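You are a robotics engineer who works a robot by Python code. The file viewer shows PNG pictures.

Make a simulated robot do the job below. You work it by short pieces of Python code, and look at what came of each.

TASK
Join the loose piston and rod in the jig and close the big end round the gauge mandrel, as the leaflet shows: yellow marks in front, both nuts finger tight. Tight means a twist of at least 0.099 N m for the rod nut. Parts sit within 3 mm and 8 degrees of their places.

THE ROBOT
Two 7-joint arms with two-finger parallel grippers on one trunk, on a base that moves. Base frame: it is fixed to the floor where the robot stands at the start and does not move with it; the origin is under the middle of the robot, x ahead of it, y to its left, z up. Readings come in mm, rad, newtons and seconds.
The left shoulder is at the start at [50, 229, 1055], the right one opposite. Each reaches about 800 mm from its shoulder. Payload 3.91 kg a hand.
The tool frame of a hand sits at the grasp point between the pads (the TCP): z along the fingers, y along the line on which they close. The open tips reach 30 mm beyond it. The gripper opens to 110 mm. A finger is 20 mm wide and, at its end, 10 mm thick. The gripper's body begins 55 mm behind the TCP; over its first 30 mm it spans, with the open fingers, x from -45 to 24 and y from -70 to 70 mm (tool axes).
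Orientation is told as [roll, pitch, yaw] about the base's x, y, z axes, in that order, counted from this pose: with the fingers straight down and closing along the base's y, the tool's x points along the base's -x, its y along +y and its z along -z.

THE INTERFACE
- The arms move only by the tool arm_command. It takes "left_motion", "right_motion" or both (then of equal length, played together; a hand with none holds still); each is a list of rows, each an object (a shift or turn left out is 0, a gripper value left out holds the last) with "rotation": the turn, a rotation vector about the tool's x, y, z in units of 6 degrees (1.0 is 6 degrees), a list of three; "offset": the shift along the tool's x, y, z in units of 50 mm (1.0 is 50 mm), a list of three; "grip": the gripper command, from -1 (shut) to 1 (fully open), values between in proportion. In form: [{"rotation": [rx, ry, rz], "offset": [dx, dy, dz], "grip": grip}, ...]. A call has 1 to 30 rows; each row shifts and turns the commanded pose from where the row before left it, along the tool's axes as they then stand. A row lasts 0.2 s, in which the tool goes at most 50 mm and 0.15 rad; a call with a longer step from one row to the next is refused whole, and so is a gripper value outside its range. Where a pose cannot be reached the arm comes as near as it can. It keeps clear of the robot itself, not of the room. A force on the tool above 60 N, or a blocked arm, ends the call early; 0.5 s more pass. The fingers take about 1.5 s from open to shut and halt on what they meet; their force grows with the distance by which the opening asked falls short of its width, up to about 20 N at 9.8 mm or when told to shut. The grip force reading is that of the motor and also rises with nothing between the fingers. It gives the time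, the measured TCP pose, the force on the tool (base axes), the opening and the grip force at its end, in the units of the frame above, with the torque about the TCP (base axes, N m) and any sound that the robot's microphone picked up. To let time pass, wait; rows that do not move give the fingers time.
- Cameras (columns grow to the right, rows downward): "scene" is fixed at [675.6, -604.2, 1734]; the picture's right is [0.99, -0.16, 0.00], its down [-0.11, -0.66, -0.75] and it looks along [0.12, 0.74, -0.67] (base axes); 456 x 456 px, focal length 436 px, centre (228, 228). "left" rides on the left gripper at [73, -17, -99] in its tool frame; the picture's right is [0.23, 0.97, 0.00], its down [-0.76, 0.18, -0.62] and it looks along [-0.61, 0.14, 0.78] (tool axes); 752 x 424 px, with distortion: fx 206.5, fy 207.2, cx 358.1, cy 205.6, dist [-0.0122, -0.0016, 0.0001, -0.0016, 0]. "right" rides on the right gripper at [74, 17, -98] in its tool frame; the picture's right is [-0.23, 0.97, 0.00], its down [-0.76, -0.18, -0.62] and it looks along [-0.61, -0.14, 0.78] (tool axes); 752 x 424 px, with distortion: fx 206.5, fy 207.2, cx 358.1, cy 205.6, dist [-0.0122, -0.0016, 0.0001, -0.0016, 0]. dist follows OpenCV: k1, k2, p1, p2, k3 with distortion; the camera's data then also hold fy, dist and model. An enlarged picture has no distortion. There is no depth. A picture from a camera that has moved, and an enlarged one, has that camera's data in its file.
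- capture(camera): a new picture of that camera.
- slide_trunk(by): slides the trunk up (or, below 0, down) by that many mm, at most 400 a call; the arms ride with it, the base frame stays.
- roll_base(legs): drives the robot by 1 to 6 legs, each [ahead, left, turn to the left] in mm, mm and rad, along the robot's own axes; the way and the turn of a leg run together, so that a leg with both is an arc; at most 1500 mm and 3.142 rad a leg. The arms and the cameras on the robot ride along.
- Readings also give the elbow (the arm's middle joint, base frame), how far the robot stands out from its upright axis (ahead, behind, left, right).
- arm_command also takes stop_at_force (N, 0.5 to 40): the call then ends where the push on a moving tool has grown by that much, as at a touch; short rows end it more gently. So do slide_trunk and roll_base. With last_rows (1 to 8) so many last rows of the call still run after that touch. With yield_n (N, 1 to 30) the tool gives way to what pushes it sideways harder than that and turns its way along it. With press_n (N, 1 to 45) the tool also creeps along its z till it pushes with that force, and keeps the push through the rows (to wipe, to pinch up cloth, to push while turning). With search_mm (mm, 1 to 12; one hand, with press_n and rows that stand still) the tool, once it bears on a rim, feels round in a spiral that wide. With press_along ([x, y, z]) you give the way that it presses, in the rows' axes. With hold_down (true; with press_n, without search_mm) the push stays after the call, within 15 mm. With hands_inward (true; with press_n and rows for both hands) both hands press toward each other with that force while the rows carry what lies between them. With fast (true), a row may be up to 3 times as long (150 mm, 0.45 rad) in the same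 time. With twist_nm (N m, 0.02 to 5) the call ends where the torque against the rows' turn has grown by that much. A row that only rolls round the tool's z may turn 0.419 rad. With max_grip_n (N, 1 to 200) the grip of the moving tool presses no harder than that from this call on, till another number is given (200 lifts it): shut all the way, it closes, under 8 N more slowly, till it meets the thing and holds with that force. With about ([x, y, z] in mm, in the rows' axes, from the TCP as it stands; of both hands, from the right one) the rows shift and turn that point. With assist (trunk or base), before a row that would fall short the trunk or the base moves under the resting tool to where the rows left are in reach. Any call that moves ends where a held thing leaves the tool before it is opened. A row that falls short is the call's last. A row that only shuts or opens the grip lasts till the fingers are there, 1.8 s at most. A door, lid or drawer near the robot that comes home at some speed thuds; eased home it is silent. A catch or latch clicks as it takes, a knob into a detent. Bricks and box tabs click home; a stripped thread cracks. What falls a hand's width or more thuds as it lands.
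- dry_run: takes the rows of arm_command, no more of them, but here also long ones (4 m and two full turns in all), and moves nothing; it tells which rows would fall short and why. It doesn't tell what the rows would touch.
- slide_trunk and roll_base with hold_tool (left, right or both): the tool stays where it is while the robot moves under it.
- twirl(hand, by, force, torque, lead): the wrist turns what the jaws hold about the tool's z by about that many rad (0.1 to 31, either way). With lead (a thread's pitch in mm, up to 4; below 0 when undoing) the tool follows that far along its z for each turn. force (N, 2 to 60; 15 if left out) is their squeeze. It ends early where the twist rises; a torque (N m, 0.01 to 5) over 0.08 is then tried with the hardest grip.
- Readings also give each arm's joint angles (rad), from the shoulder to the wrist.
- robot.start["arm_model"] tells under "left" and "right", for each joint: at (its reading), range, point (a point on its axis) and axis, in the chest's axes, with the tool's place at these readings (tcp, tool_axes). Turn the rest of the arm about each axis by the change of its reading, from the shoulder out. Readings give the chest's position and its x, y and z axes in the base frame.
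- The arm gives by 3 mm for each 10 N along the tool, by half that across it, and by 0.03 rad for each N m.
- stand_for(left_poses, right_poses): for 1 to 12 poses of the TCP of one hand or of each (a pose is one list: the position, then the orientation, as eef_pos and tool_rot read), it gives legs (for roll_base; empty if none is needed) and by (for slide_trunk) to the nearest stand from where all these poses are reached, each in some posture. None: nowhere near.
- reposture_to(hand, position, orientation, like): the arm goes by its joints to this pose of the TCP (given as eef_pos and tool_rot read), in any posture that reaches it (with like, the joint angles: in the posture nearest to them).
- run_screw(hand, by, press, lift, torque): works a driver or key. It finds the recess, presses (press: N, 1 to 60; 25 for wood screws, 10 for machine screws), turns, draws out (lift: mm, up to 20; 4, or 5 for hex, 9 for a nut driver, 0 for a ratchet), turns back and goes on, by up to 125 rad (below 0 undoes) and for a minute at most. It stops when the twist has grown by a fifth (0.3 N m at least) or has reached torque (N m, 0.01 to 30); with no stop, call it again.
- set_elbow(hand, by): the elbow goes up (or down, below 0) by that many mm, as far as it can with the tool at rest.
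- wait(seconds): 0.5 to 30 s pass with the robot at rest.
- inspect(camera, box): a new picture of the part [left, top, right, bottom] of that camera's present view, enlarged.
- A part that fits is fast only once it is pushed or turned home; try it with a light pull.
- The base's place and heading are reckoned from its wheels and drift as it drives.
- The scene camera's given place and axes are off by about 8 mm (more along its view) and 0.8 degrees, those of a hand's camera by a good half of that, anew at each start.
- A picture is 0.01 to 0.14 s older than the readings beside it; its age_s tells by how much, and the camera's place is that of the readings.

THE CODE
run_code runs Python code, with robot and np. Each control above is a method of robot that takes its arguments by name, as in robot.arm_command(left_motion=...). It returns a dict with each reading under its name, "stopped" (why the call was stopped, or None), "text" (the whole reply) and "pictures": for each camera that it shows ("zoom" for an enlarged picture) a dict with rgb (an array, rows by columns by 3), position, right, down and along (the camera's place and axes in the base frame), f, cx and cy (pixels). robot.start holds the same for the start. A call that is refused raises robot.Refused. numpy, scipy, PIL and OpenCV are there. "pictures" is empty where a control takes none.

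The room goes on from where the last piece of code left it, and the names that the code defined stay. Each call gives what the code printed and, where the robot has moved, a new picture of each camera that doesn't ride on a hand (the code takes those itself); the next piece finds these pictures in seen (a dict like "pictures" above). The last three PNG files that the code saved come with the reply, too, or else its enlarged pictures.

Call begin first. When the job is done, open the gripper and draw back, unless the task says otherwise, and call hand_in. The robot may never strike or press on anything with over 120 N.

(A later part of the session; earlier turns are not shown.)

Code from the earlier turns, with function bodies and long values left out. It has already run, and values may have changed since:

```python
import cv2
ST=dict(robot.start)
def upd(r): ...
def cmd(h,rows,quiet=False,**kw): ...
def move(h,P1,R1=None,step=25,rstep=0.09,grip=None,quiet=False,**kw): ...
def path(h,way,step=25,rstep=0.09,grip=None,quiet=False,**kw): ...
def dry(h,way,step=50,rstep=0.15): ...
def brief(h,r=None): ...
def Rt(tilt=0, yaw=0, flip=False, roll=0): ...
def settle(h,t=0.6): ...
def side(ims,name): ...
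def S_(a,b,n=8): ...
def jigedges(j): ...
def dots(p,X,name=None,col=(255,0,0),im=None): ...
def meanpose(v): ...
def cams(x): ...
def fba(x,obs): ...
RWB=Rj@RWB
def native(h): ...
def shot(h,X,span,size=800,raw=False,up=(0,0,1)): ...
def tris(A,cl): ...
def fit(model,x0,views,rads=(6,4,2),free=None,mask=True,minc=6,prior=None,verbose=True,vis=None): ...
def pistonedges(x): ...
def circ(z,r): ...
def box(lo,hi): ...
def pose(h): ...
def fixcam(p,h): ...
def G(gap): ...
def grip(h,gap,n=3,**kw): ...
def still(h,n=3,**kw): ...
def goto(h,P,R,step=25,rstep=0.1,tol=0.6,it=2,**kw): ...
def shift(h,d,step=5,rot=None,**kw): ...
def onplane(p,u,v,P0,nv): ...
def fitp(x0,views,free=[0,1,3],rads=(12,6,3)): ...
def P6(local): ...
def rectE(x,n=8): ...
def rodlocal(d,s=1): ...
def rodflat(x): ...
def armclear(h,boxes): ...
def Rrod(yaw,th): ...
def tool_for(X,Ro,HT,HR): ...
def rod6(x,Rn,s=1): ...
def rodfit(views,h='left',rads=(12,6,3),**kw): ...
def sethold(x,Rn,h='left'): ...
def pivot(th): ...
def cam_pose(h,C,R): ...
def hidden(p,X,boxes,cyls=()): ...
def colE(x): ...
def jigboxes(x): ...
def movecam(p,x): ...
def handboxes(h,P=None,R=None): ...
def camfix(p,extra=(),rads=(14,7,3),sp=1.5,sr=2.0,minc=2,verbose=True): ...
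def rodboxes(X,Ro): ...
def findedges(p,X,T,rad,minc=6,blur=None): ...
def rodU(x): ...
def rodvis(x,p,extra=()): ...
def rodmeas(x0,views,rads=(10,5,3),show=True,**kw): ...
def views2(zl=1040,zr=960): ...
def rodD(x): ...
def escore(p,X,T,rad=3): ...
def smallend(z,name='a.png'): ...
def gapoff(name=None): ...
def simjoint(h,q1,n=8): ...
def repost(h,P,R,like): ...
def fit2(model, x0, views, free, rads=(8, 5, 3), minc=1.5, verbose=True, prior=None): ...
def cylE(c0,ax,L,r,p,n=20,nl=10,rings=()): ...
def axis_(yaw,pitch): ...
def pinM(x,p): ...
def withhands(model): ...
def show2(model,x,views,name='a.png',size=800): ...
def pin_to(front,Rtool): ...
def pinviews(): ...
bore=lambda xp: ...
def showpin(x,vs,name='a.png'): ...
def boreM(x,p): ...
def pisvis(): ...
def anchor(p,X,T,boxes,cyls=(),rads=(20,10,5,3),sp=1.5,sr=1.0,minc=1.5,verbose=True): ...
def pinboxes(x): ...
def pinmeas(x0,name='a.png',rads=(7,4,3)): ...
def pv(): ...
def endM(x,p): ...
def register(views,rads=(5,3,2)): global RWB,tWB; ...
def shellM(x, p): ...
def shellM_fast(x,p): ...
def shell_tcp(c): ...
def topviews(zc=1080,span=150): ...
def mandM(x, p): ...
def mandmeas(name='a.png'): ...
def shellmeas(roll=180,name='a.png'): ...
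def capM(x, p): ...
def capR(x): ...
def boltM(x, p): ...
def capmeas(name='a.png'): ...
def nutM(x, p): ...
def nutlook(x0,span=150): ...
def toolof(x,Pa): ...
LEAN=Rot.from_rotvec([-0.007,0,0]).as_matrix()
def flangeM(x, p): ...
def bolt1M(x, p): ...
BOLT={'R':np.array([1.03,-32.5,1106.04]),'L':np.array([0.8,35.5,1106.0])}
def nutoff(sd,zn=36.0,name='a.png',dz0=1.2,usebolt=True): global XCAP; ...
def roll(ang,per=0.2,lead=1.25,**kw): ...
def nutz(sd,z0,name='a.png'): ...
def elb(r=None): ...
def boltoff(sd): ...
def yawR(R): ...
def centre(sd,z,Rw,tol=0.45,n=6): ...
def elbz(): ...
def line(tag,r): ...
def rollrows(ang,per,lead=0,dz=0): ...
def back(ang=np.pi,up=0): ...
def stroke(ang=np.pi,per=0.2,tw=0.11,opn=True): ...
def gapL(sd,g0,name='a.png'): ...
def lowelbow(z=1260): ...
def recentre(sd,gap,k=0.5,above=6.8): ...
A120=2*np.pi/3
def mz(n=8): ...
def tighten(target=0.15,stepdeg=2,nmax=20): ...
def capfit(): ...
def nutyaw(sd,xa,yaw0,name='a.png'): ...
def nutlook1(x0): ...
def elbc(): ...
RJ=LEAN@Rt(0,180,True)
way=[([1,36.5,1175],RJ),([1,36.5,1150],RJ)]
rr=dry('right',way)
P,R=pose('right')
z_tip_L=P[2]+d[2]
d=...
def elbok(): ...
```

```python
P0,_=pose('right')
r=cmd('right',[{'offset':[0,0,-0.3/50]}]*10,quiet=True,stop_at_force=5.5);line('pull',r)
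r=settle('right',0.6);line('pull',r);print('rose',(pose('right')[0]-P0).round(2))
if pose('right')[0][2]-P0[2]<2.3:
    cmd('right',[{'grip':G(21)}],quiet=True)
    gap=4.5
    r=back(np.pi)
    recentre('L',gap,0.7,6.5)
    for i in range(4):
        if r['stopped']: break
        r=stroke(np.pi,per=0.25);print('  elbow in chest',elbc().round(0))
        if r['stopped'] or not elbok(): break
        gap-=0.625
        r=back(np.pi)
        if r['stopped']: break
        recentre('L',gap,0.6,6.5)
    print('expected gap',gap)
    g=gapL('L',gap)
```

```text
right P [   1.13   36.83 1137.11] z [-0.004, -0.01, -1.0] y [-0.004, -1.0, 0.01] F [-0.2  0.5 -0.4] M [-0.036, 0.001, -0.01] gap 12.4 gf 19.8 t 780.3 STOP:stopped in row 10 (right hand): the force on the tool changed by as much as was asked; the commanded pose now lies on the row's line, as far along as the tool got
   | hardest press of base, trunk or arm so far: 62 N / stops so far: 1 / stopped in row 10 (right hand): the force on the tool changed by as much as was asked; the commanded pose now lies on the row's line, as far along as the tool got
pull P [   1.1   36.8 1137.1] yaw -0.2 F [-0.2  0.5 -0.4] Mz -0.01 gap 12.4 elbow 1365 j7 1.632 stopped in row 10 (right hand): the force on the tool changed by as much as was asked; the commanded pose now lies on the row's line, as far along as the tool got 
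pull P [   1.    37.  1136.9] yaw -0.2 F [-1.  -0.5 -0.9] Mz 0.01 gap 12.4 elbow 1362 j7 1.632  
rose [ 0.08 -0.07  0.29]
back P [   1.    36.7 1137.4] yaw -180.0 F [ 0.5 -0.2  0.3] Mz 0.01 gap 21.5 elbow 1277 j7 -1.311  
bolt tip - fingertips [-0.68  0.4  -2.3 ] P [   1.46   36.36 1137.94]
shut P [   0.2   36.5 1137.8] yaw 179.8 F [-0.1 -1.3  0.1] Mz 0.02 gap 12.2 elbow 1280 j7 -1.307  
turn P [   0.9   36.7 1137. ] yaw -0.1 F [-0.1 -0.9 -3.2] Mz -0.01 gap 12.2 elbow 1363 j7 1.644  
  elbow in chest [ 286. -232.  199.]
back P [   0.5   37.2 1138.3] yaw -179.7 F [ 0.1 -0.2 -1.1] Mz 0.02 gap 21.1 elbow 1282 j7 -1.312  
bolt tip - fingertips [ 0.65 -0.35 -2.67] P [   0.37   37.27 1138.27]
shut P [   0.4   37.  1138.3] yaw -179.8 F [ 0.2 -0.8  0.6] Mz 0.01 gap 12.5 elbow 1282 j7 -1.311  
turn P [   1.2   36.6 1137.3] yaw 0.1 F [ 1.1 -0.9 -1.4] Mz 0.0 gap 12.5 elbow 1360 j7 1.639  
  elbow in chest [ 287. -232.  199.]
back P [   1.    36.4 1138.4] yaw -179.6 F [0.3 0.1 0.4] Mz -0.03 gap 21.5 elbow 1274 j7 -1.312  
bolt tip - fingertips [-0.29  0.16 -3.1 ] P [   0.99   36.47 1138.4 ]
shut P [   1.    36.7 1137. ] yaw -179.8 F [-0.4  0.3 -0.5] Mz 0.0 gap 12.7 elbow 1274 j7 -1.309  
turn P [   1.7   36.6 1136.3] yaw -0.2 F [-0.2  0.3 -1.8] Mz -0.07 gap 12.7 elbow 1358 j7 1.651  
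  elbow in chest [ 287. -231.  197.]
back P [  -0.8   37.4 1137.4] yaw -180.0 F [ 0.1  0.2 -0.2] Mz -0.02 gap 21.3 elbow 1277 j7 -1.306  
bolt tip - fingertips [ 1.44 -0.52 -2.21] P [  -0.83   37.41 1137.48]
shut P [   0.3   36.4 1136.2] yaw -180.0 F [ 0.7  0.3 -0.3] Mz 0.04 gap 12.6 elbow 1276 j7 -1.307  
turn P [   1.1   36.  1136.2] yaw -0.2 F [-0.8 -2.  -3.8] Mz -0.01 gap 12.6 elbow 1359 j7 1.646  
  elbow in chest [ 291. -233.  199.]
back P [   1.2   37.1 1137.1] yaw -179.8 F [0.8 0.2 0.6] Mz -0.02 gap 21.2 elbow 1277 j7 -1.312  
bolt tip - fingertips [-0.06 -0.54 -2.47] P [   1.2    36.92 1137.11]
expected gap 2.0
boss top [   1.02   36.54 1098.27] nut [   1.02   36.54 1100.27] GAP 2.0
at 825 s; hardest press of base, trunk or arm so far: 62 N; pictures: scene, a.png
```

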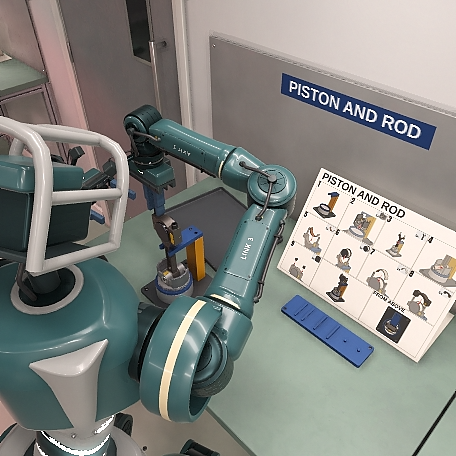

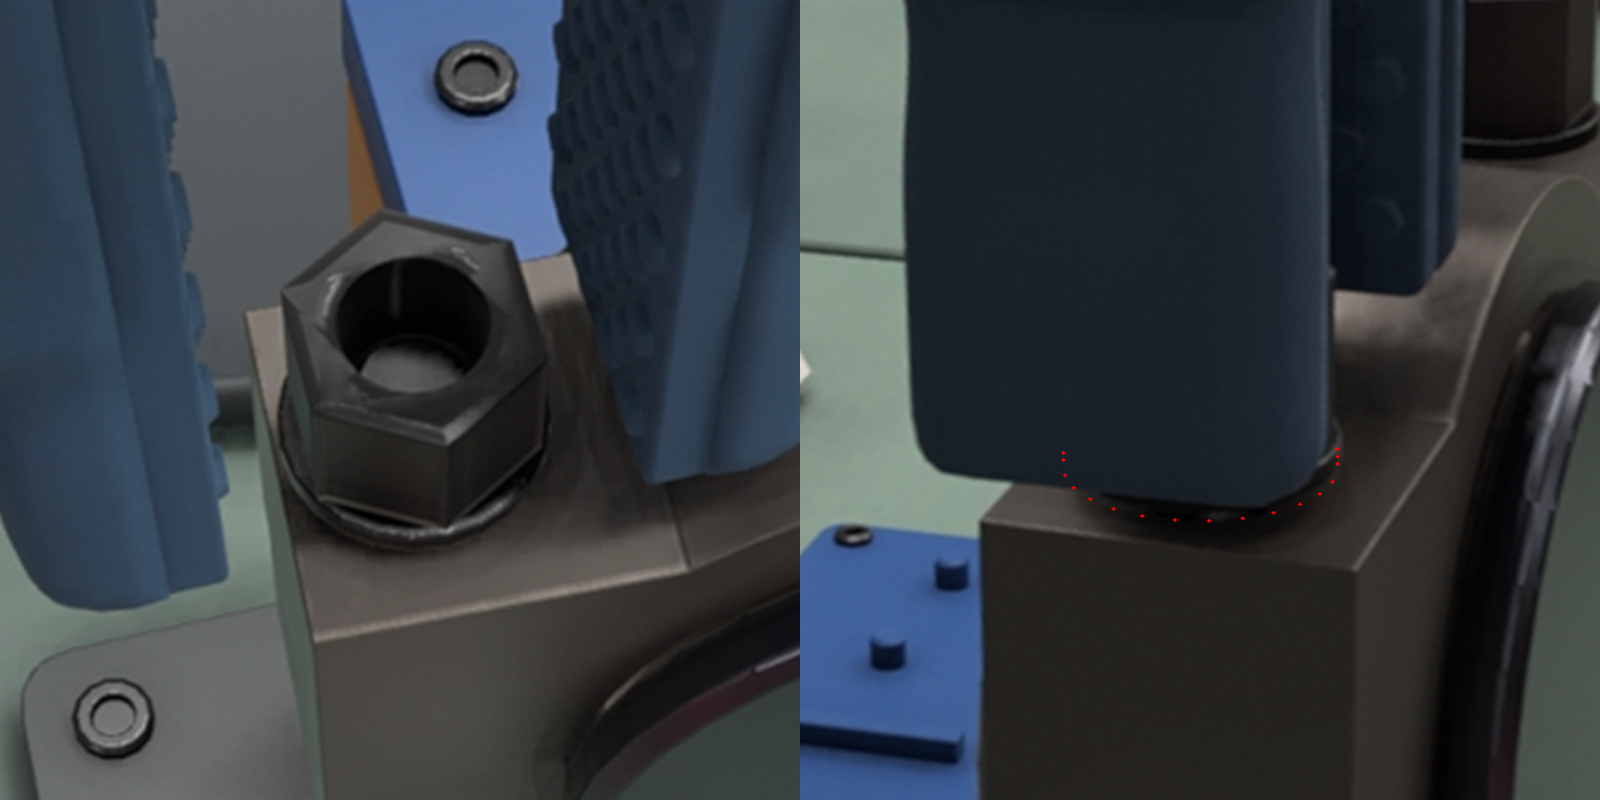

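```python
gap=2.0
recentre('L',gap,0.7,6.3)
for i in range(7):
    r=stroke(A120,per=0.2 if gap>1.2 else 0.12,tw=0.11)
    if r['stopped'] or not elbok(): break
    gap=max(gap-1.25/3,0)
    r=back(A120)
    if r['stopped']: break
    recentre('L',gap,0.7,6.3)
print('expected gap',gap,'strokes',i+1)
mz(4)
g=gapL('L',0.3)
```

```text
bolt tip - fingertips [-0.58  0.17 -0.48] P [   1.46   36.68 1136.92]
shut P [   1.5   36.4 1136.9] yaw 179.9 F [ 0.3 -1.4  0. ] Mz 0.0 gap 12.4 elbow 1277 j7 -1.307  
turn P [   1.1   36.1 1136.8] yaw 60.0 F [ 0.6 -1.5  0.6] Mz -0.02 gap 12.4 elbow 1325 j7 0.7  
back P [   1.3   36.7 1136.8] yaw -179.8 F [-0.  -0.6  0.8] Mz 0.02 gap 21.3 elbow 1270 j7 -1.311  
bolt tip - fingertips [-0.42  0.2  -1.11] P [   0.85   36.08 1136.05]
shut P [   1.2   36.8 1136.2] yaw -180.0 F [-0.1 -1.4  0.2] Mz -0.01 gap 12.5 elbow 1274 j7 -1.306  
turn P [   0.9   35.8 1135.5] yaw 59.7 F [0.5 0.2 0.4] Mz 0.01 gap 12.5 elbow 1329 j7 0.698  
back P [   0.7   37.6 1136.3] yaw -179.8 F [-0.1 -0.   0.4] Mz -0.01 gap 21.5 elbow 1271 j7 -1.306  
bolt tip - fingertips [ 0.11 -0.7  -1.13] P [   0.64   37.66 1136.33]
shut P [   0.2   36.8 1134.6] yaw 179.9 F [ 0.2 -1.1  0.2] Mz 0.0 gap 12.3 elbow 1270 j7 -1.299  
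turn P [   1.6   36.6 1134.4] yaw 59.7 F [ 0.3  0.9 -0.1] Mz -0.03 gap 12.3 elbow 1326 j7 0.703  
back P [   1.2   36.4 1134.9] yaw 180.0 F [0.1 0.4 0.1] Mz 0.02 gap 21.2 elbow 1271 j7 -1.302  
bolt tip - fingertips [-0.11  0.51 -0.94] P [   1.38   36.36 1134.91]
shut P [  -0.3   36.5 1133.9] yaw 179.9 F [-1.5 -2.3 -0.1] Mz 0.03 gap 12.6 elbow 1272 j7 -1.299  
turn P [   0.8   37.2 1134.1] yaw 59.6 F [1.5 0.6 0.6] Mz 0.0 gap 12.6 elbow 1327 j7 0.709  
back P [   0.1   37.  1133.4] yaw 180.0 F [ 0.3  0.2 -0.6] Mz -0.01 gap 21.4 elbow 1269 j7 -1.297  
bolt tip - fingertips [0.84 0.4  1.12] P [   0.54   36.81 1134.09]
shut P [   0.6   36.8 1134.1] yaw 179.6 F [0.4 0.4 0.1] Mz 0.0 gap 12.6 elbow 1269 j7 -1.293  
right P [   1.14   35.97 1133.9 ] z [-0.005, -0.011, -1.0] y [0.908, 0.418, -0.009] F [-0.3 -1.  -0.1] M [-0.039, 0.015, -0.03] gap 12.6 gf 19.8 t 862.3 STOP:stopped in row 11 (right hand): the torque grew by the amount asked; the commanded pose is now the measured one
   | hardest press of base, trunk or arm so far: 62 N / stops so far: 1 / stopped in row 11 (right hand): the torque grew by the amount asked; the commanded pose is now the measured one
turn P [   1.1   36.  1133.9] yaw 114.7 F [-0.3 -1.  -0.1] Mz -0.03 gap 12.6 elbow 1294 j7 -0.206 stopped in row 11 (right hand): the torque grew by the amount asked; the commanded pose is now the measured one 
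expected gap 0.3333333333333331 strokes 5
Mz [-0.03, -0.03, -0.02, 0.0] mean -0.02 yaw 114.9 gap 12.6 F [-0.3  0.6 -0.5]
boss top [   0.92   36.54 1098.47] nut [   0.86   36.54 1098.62] GAP 0.15
at 864 s; hardest press of base, trunk or arm so far: 62 N; pictures: scene, a.png
```

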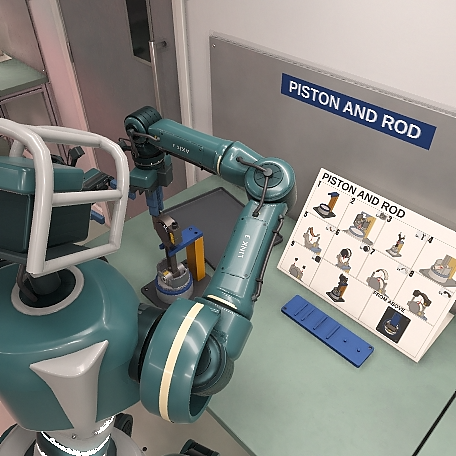

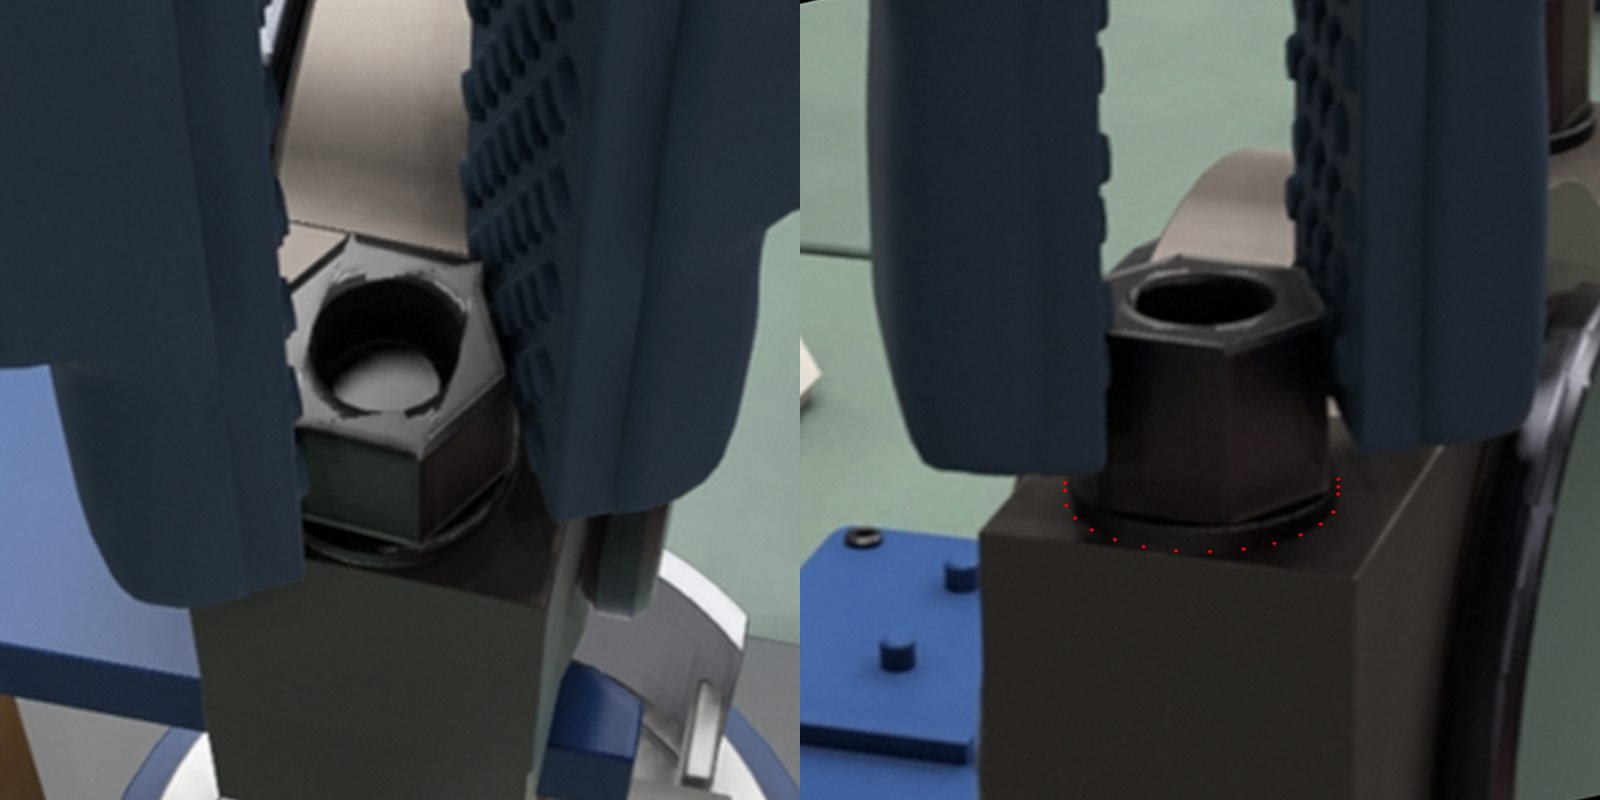

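```python
cmd('right',[{'grip':G(18)}],quiet=True)
settle('right',0.5);o=boltoff('L');P,R=pose('right')
r=path('right',[(P+[0.5*o[0],0.5*o[1],-2.7],R)],step=0.5,stop_at_force=3);settle('right',0.5)
o=boltoff('L')
g=gapL('L',0.15)
```

```text
bolt tip - fingertips [-0.52  3.35  4.27] P [   1.31   36.09 1133.9 ]
right P [   2.15   38.62 1130.42] z [-0.004, -0.012, -1.0] y [0.907, 0.421, -0.008] F [-0.  -0.4  0.7] M [-0.05, -0.002, -0.01] gap 18.3 gf 0.1 t 867.1 
   | hardest press of base, trunk or arm so far: 62 N / stops so far: 1
bolt tip - fingertips [-1.73  0.62  8.31] P [   2.47   38.55 1130.55]
boss top [   0.49   36.54 1098.2 ] nut [   0.3    36.54 1098.28] GAP 0.08
at 868 s; hardest press of base, trunk or arm so far: 62 N; pictures: scene, a.png
```

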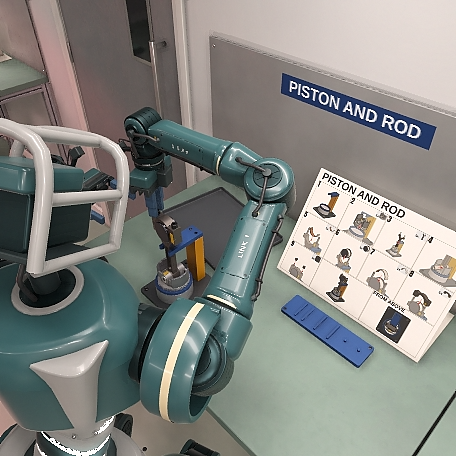

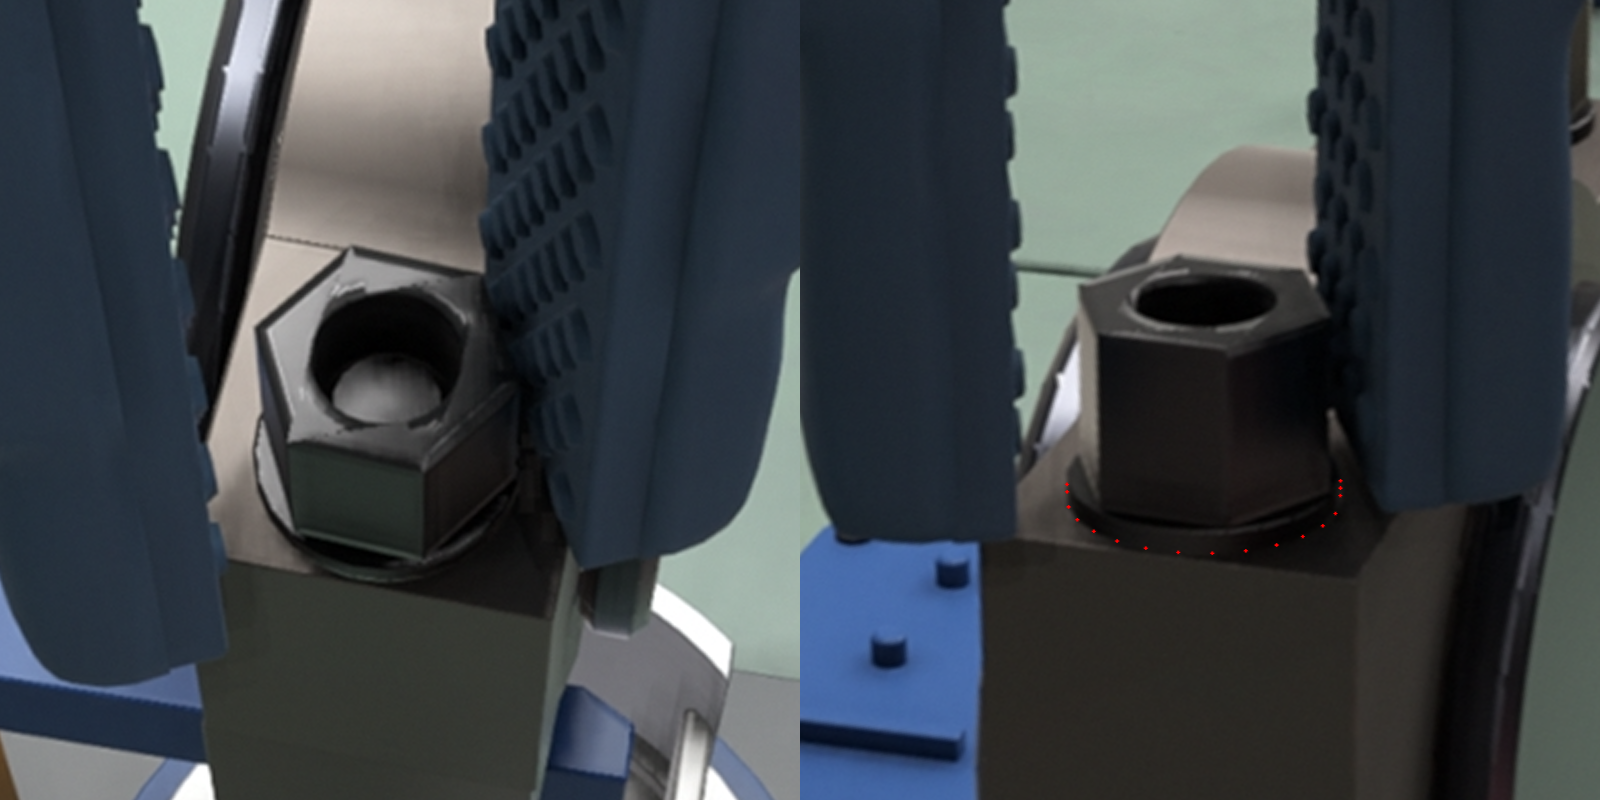

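```python
def nutpos(c0,yaw0,name='a.png'):
    q=shot('right',np.array(c0)-[0,0,5],36,800);best=None
    for dx in ([0,0,0],[1,0,0],[-1,0,0],[0,1,0],[0,-1,0]):
        x=fit2(nutM,list(np.array(c0)+dx)+[yaw0,12.0,10.8,7.6,0,0],[q],[0,1,3],rads=(16,9,5),verbose=False)
        X,T,v=nutM(x,q);ok,uv,nn=findedges(q,X,T,2,1.5);sc=(ok&v).sum()
        if best is None or sc>best[0]: best=(sc,x)
    x=best[1];P,R=pose('right');t=R.T@(x[:3]-P)
    print('nut top',x[:3].round(2),'flat normal',round(x[3],1),'hand closing dir',round(yawR(R)-90,1),'in tool',t.round(2),'n',best[0])
    X,T,v=nutM(x,q);b1=shot('left',np.array(c0)-[0,0,5],45,800)
    side([dots(q,X[v]),b1],name);return x
def onnut(c0,yaw0,z,n=6,k=0.6):
    for i in range(n):
        x=nutpos(c0,yaw0);P,R=pose('right');t=R.T@(x[:3]-P);c0=x[:3]
        if abs(t[0])<0.6 and abs(t[1])<0.6 and abs(P[2]-z)<0.6 and abs(x[3]+90-yawR(R))<1.5: break
        kk=0.9 if np.hypot(t[0],t[1])>1.6 else k
        dd=R@np.array([t[0],t[1],0])+[0,0,z-P[2]]
        move('right',P+kk*dd,LEAN@Rt(0,x[3]+90,True),step=0.7,quiet=True,stop_at_force=4);settle('right',0.5)
    return x
xn=onnut([0.9,36.5,1110.3],27,1131.2)
```

```text
nut top [   0.96   37.45 1110.3 ] flat normal 26.4 hand closing dir 24.8 in tool [-0.21 -1.68 20.27] n 32
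nut top [   1.83   36.91 1110.3 ] flat normal 24.9 hand closing dir 26.4 in tool [-0.9   0.35 21.83] n 40
nut top [   1.55   36.98 1110.3 ] flat normal 25.9 hand closing dir 25.0 in tool [ 0.46  0.38 20.66] n 34
at 870 s; hardest press of base, trunk or arm so far: 62 N; pictures: scene, a.png
```

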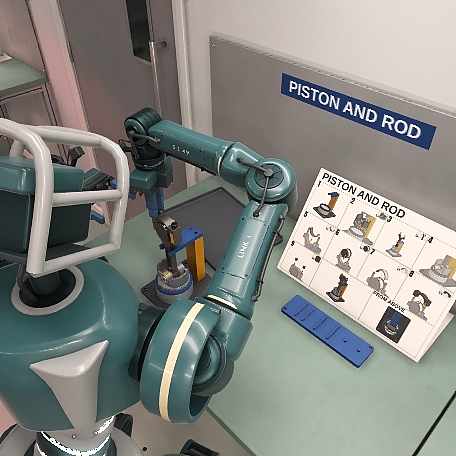

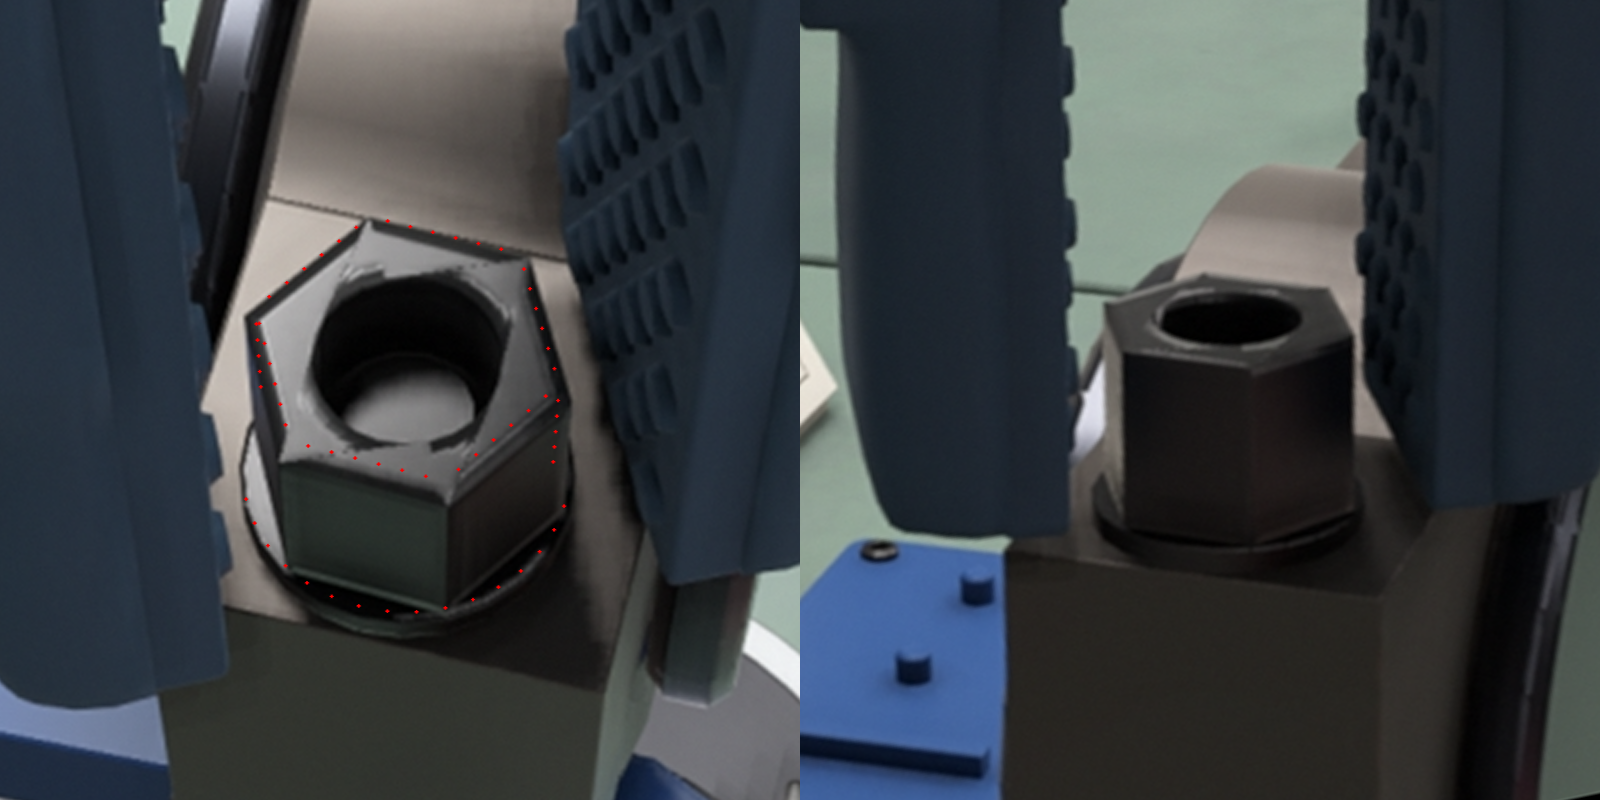

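```python
r=cmd('right',[{'grip':-1.0},{},{}]);mz(6)
log=tighten(target=0.15,stepdeg=2,nmax=22)
xn=nutpos(xn[:3],yawR(pose('right')[1])-90+5)
```

```text
right P [   1.11   36.73 1130.84] z [-0.001, -0.009, -1.0] y [0.905, 0.425, -0.005] F [ 0.5  0.6 -0.6] M [-0.035, 0.037, 0.01] gap 12.5 gf 20.1 t 871.3 
   | hardest press of base, trunk or arm so far: 62 N / stops so far: 1
Mz [0.0, 0.0, -0.02, 0.04, 0.01, 0.03] mean 0.01 yaw 115.1 gap 12.5 F [-0.2  0.  -0.3]
Mz [0.07, 0.05, 0.05, 0.01] mean 0.045 yaw 113.1 gap 12.5 F [-0.4 -1.5  0.6]
Mz [0.03, 0.09, 0.07, 0.05] mean 0.06 yaw 111.2 gap 12.5 F [ 0.4 -1.2  0. ]
Mz [0.02, 0.05, 0.07, 0.0] mean 0.035 yaw 109.3 gap 12.5 F [ 0.1 -0.8 -0.7]
Mz [0.06, 0.07, 0.05, 0.08] mean 0.065 yaw 107.2 gap 12.5 F [-0.  -1.9 -0.6]
Mz [0.04, 0.06, 0.06, 0.02] mean 0.045 yaw 105.1 gap 12.5 F [ 0.6 -0.  -0.5]
Mz [0.05, 0.03, 0.06, 0.04] mean 0.045 yaw 103.3 gap 12.5 F [ 0.4 -0.1 -0.2]
Mz [0.08, 0.02, 0.04, 0.05] mean 0.048 yaw 101.1 gap 12.5 F [0.6 0.5 0.7]
Mz [0.08, 0.06, 0.08, 0.08] mean 0.075 yaw 99.1 gap 12.5 F [-0.8 -3.8 -0.1]
Mz [0.06, 0.05, 0.04, 0.06] mean 0.052 yaw 97.2 gap 12.5 F [-1.7 -0.8  3.1]
Mz [0.03, 0.04, 0.05, 0.02] mean 0.035 yaw 94.9 gap 12.5 F [-1.  -0.6  3.4]
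Mz [0.07, 0.03, 0.05, 0.07] mean 0.055 yaw 92.9 gap 12.5 F [ 0.5 -2.6 -0.2]
Mz [0.06, 0.06, 0.04, 0.07] mean 0.058 yaw 91.1 gap 12.5 F [ 0.8 -2.2 -0.7]
Mz [0.08, 0.02, 0.05, 0.05] mean 0.05 yaw 89.2 gap 12.5 F [-0.4  0.1  0.4]
Mz [0.08, 0.03, 0.01, 0.02] mean 0.035 yaw 87.2 gap 12.5 F [ 0.7 -0.2  0.1]
Mz [0.1, 0.06, 0.02, 0.07] mean 0.062 yaw 85.3 gap 12.5 F [-0.1  0.1 -0.1]
Mz [0.05, 0.04, 0.01, -0.03] mean 0.017 yaw 83.0 gap 12.5 F [ 0.4 -0.   0.8]
Mz [0.05, 0.02, 0.02, 0.05] mean 0.035 yaw 81.0 gap 12.5 F [-0.1  0.3  0. ]
Mz [0.13, 0.07, 0.09, 0.05] mean 0.085 yaw 79.1 gap 12.5 F [ 1.5 -0.6  0.2]
Mz [0.05, 0.06, 0.03, 0.02] mean 0.04 yaw 77.2 gap 12.5 F [ 0.6 -0.9  0.8]
Mz [0.08, 0.09, 0.03, 0.01] mean 0.052 yaw 75.2 gap 12.5 F [0.5 0.  0.6]
Mz [0.03, 0.03, 0.09, 0.09] mean 0.06 yaw 73.0 gap 12.5 F [ 0.6 -2.7 -0.2]
Mz [0.1, 0.08, 0.05, 0.06] mean 0.072 yaw 71.2 gap 12.5 F [ 0.7 -0.4  0.3]
nut top [   0.81   36.46 1110.3 ] flat normal -11.4 hand closing dir -18.8 in tool [ 0.68  0.36 20.65] n 26
at 930 s; hardest press of base, trunk or arm so far: 62 N; pictures: scene, a.png
```

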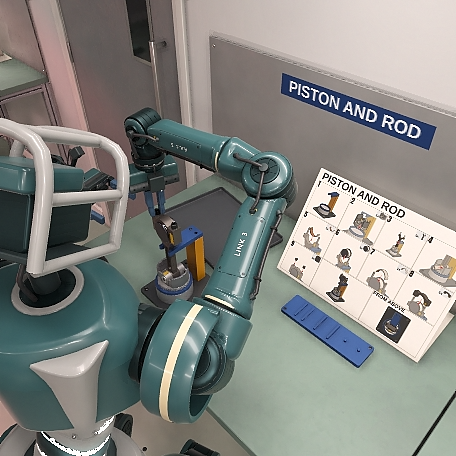

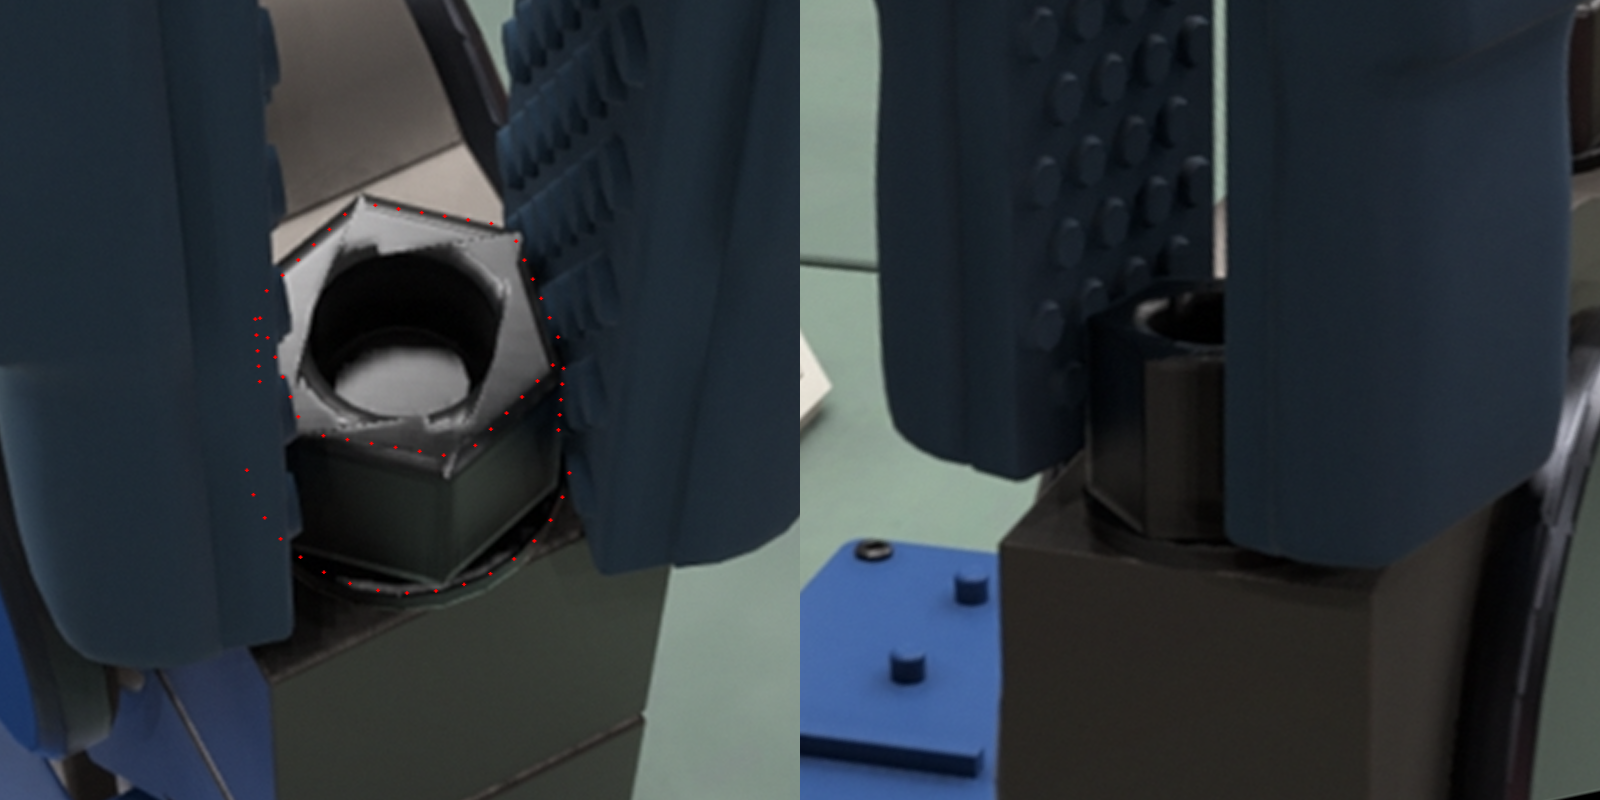

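```python
def regrip60(c0,z,deg=60):
    cmd('right',[{'grip':G(18.5)}],quiet=True)
    P,R=pose('right')
    r=cmd('right',[{'offset':[0,0,float(-(z+1.5-P[2])/50)]}]+rollrows(-np.radians(deg),0.15)+[{}],quiet=True,stop_at_force=4);line('back',r)
    settle('right',0.5)
    x=onnut(c0,yawR(pose('right')[1])-90,z);return x
xn=regrip60(xn[:3],1132.0)
r=cmd('right',[{'grip':-1.0},{},{}],quiet=True);line('shut',r);mz(4)
for tw in (0.08,0.10,0.12):
    y0=yawR(pose('right')[1])
    r=cmd('right',[{'rotation':[0,0,1/6]}]*12,quiet=True,twist_nm=tw);line('tw %.2f'%tw,r);mz(3)
    print('   turned',round(y0-yawR(pose('right')[1]),1))
```

```text
back P [   0.8   35.9 1133.6] yaw 131.2 F [-0.5 -0.4 -0.9] Mz 0.02 gap 18.6 elbow 1285 j7 -0.469  
nut top [   1.5    36.54 1110.3 ] flat normal 38.7 hand closing dir 41.0 in tool [ 0.14  1.01 23.38] n 24
nut top [   1.56   37.17 1110.3 ] flat normal 44.7 hand closing dir 38.8 in tool [ 0.13  0.63 21.3 ] n 36
nut top [   0.76   36.76 1110.3 ] flat normal 50.3 hand closing dir 44.7 in tool [ 0.09 -1.13 21.88] n 31
nut top [   0.05   36.42 1110.3 ] flat normal 38.3 hand closing dir 50.0 in tool [ 1.37 -0.69 22.05] n 25
nut top [   0.66   37.29 1110.3 ] flat normal 40.1 hand closing dir 38.3 in tool [-0.18  0.27 22.64] n 28
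nut top [   1.72   36.73 1110.3 ] flat normal 44.1 hand closing dir 40.4 in tool [-0.9   0.86 21.17] n 27
shut P [   1.3   37.4 1131.6] yaw 133.8 F [-0.2 -0.2 -0.2] Mz 0.03 gap 12.1 elbow 1285 j7 -0.52  
Mz [0.01, 0.05, -0.01, -0.01] mean 0.01 yaw 133.8 gap 12.1 F [-1.3 -0.7 -0.6]
right P [   1.37   37.46 1131.58] z [-0.002, -0.01, -1.0] y [0.729, 0.685, -0.009] F [-0.5  0.3 -0.2] M [0.014, 0.003, -0.04] gap 12.1 gf 20.0 t 944.8 STOP:stopped in row 3 (right hand): the torque grew by the amount asked; the commanded pose is now the measured one
   | hardest press of base, trunk or arm so far: 62 N / stops so far: 1 / stopped in row 3 (right hand): the torque grew by the amount asked; the commanded pose is now the measured one
tw 0.08 P [   1.4   37.5 1131.6] yaw 133.2 F [-0.5  0.3 -0.2] Mz -0.04 gap 12.1 elbow 1285 j7 -0.51 stopped in row 3 (right hand): the torque grew by the amount asked; the commanded pose is now the measured one 
Mz [0.03, 0.01, -0.02] mean 0.007 yaw 133.2 gap 12.1 F [-0.7  0.1  1.1]
   turned 0.5
right P [   1.25   37.4  1131.58] z [-0.002, -0.01, -1.0] y [0.734, 0.68, -0.008] F [-0.1  0.4  0.4] M [-0.03, 0.009, -0.01] gap 12.1 gf 19.6 t 947.1 STOP:stopped in row 2 (right hand): the torque grew by the amount asked; the commanded pose is now the measured one
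   | hardest press of base, trunk or arm so far: 62 N / stops so far: 1 / stopped in row 2 (right hand): the torque grew by the amount asked; the commanded pose is now the measured one
tw 0.10 P [   1.2   37.4 1131.6] yaw 132.8 F [-0.1  0.4  0.4] Mz -0.01 gap 12.1 elbow 1285 j7 -0.504 stopped in row 2 (right hand): the torque grew by the amount asked; the commanded pose is now the measured one 
Mz [0.02, -0.01, -0.01] mean 0.0 yaw 132.9 gap 12.1 F [-0.4  0.   0.1]
   turned 0.3
right P [   1.2    37.42 1131.58] z [-0.003, -0.01, -1.0] y [0.737, 0.676, -0.009] F [-0.7 -0.3 -0.8] M [0.004, 0.058, 0.03] gap 12.1 gf 20.1 t 949.4 STOP:stopped in row 2 (right hand): the torque grew by the amount asked; the commanded pose is now the measured one
   | hardest press of base, trunk or arm so far: 62 N / stops so far: 1 / stopped in row 2 (right hand): the torque grew by the amount asked; the commanded pose is now the measured one
tw 0.12 P [   1.2   37.4 1131.6] yaw 132.5 F [-0.7 -0.3 -0.8] Mz 0.03 gap 12.1 elbow 1285 j7 -0.499 stopped in row 2 (right hand): the torque grew by the amount asked; the commanded pose is now the measured one 
Mz [0.03, 0.03, 0.0] mean 0.02 yaw 132.6 gap 12.1 F [ 0.   0.2 -0.8]
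   turned 0.3
at 951 s; hardest press of base, trunk or arm so far: 62 N; pictures: scene, a.png
```

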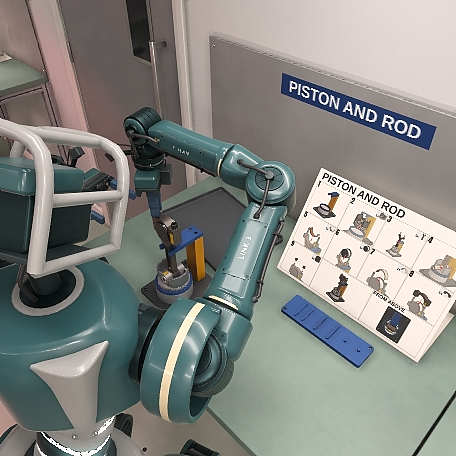

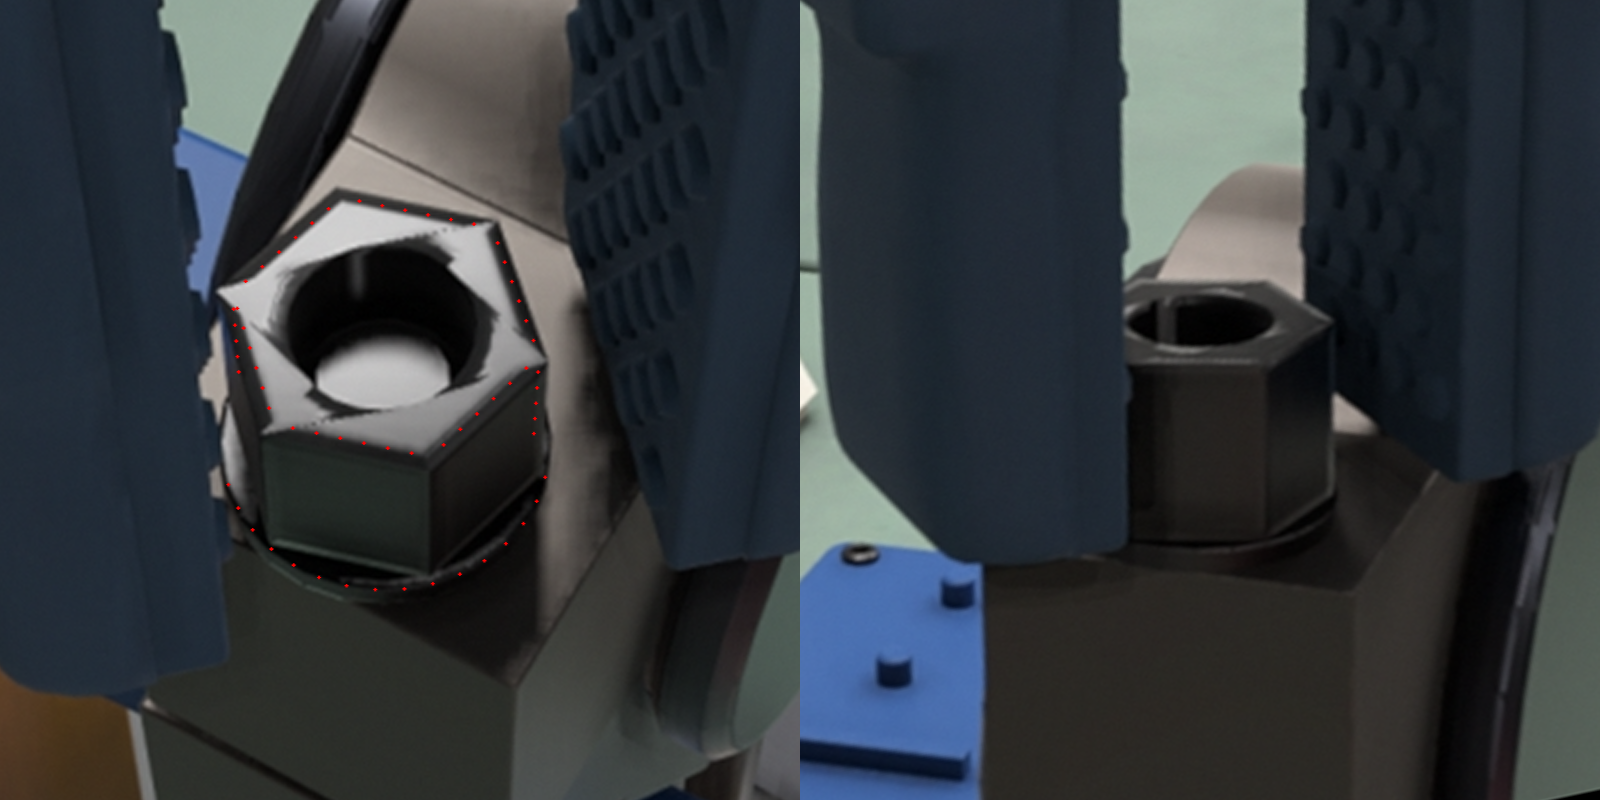

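```python
def probe(tw,n=8,deg=1.0):
    y0=yawR(pose('right')[1])
    r=upd(robot.arm_command(right_motion=[{'rotation':[0,0,deg/6]}]*n,twist_nm=tw))
    ex=[l for l in r['text'].split('\n') if 'leant' in l or 'sound' in l.lower() or 'crack' in l]
    print('limit',tw,'turned',round(y0-yawR(pose('right')[1]),1),'Mz',ST['right_moment'][2],'gap',ST['right_finger_gap'],'F',(RWB@ST['right_wrist_force']).round(1),(r['stopped'] or 'no stop')[:60],ex or '')
    return r
for tw in (0.14,0.16,0.18,0.20,0.23):
    r=probe(tw)
    if not r['stopped']: break
xn=nutpos(xn[:3],yawR(pose('right')[1])-90)
```

```text
limit 0.14 turned 0.5 Mz 0.03 gap 12.1 F [-0.5  0.6 -0.1] stopped in row 3 (right hand): the torque grew by the amount 
limit 0.16 turned 0.6 Mz 0.01 gap 12.1 F [-0.7 -1.2  0.1] stopped in row 3 (right hand): the torque grew by the amount 
limit 0.18 turned 0.9 Mz 0.02 gap 12.2 F [-0.3  0.1 -0.2] stopped in row 3 (right hand): the torque grew by the amount 
limit 0.2 turned 7.6 Mz 0.15 gap 12.8 F [-0.5 -0.4  0.6] no stop 
nut top [   1.77   35.53 1110.3 ] flat normal 24.1 hand closing dir 33.0 in tool [-1.51 -0.8  21.45] n 26
at 957 s; hardest press of base, trunk or arm so far: 62 N; pictures: scene, a.png
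```

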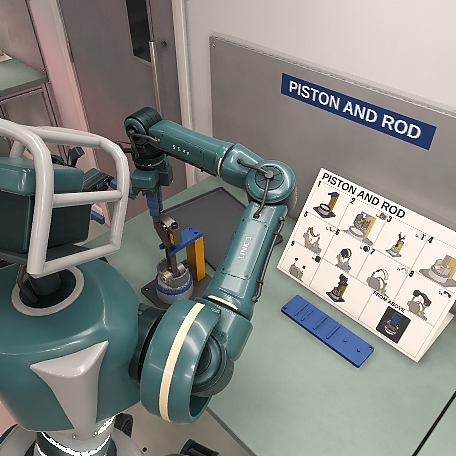

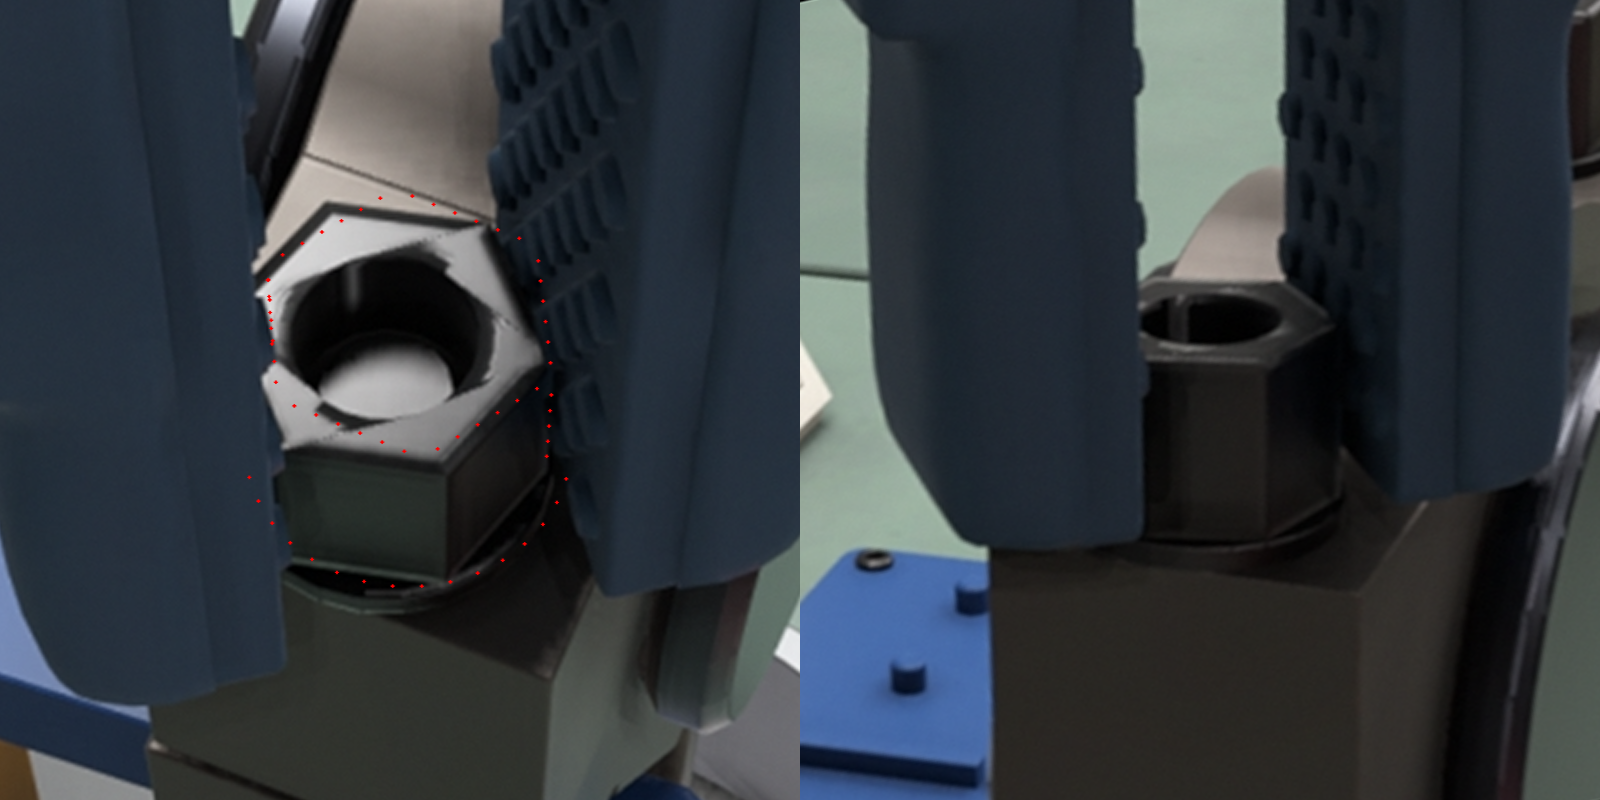

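```python
b0=shot('left',[1,36.5,1104],30,800)
m=mz(10)
b1=shot('left',[1,36.5,1104],30,800)
r=probe(0.25,n=3);m2=mz(8)
b2=shot('left',[1,36.5,1104],30,800)
side([cv2.resize(np.clip((b['rgb']/255.)**0.6*255,0,255).astype(np.uint8),(560,560)) for b in (b0,b1,b2)],'a.png')
```

```text
Mz [0.05, 0.02, 0.06, 0.08, 0.07, 0.05, 0.08, 0.06, 0.1, 0.07] mean 0.064 yaw 122.8 gap 12.7 F [0.4 1.4 0.3]
limit 0.25 turned 2.9 Mz 0.16 gap 12.9 F [ 1.2  2.2 -0.6] no stop 
Mz [0.09, 0.11, 0.12, 0.09, 0.09, 0.08, 0.12, 0.08] mean 0.098 yaw 119.6 gap 12.8 F [1.3 1.7 0.7]
at 967 s; hardest press of base, trunk or arm so far: 62 N; pictures: scene, a.png
```

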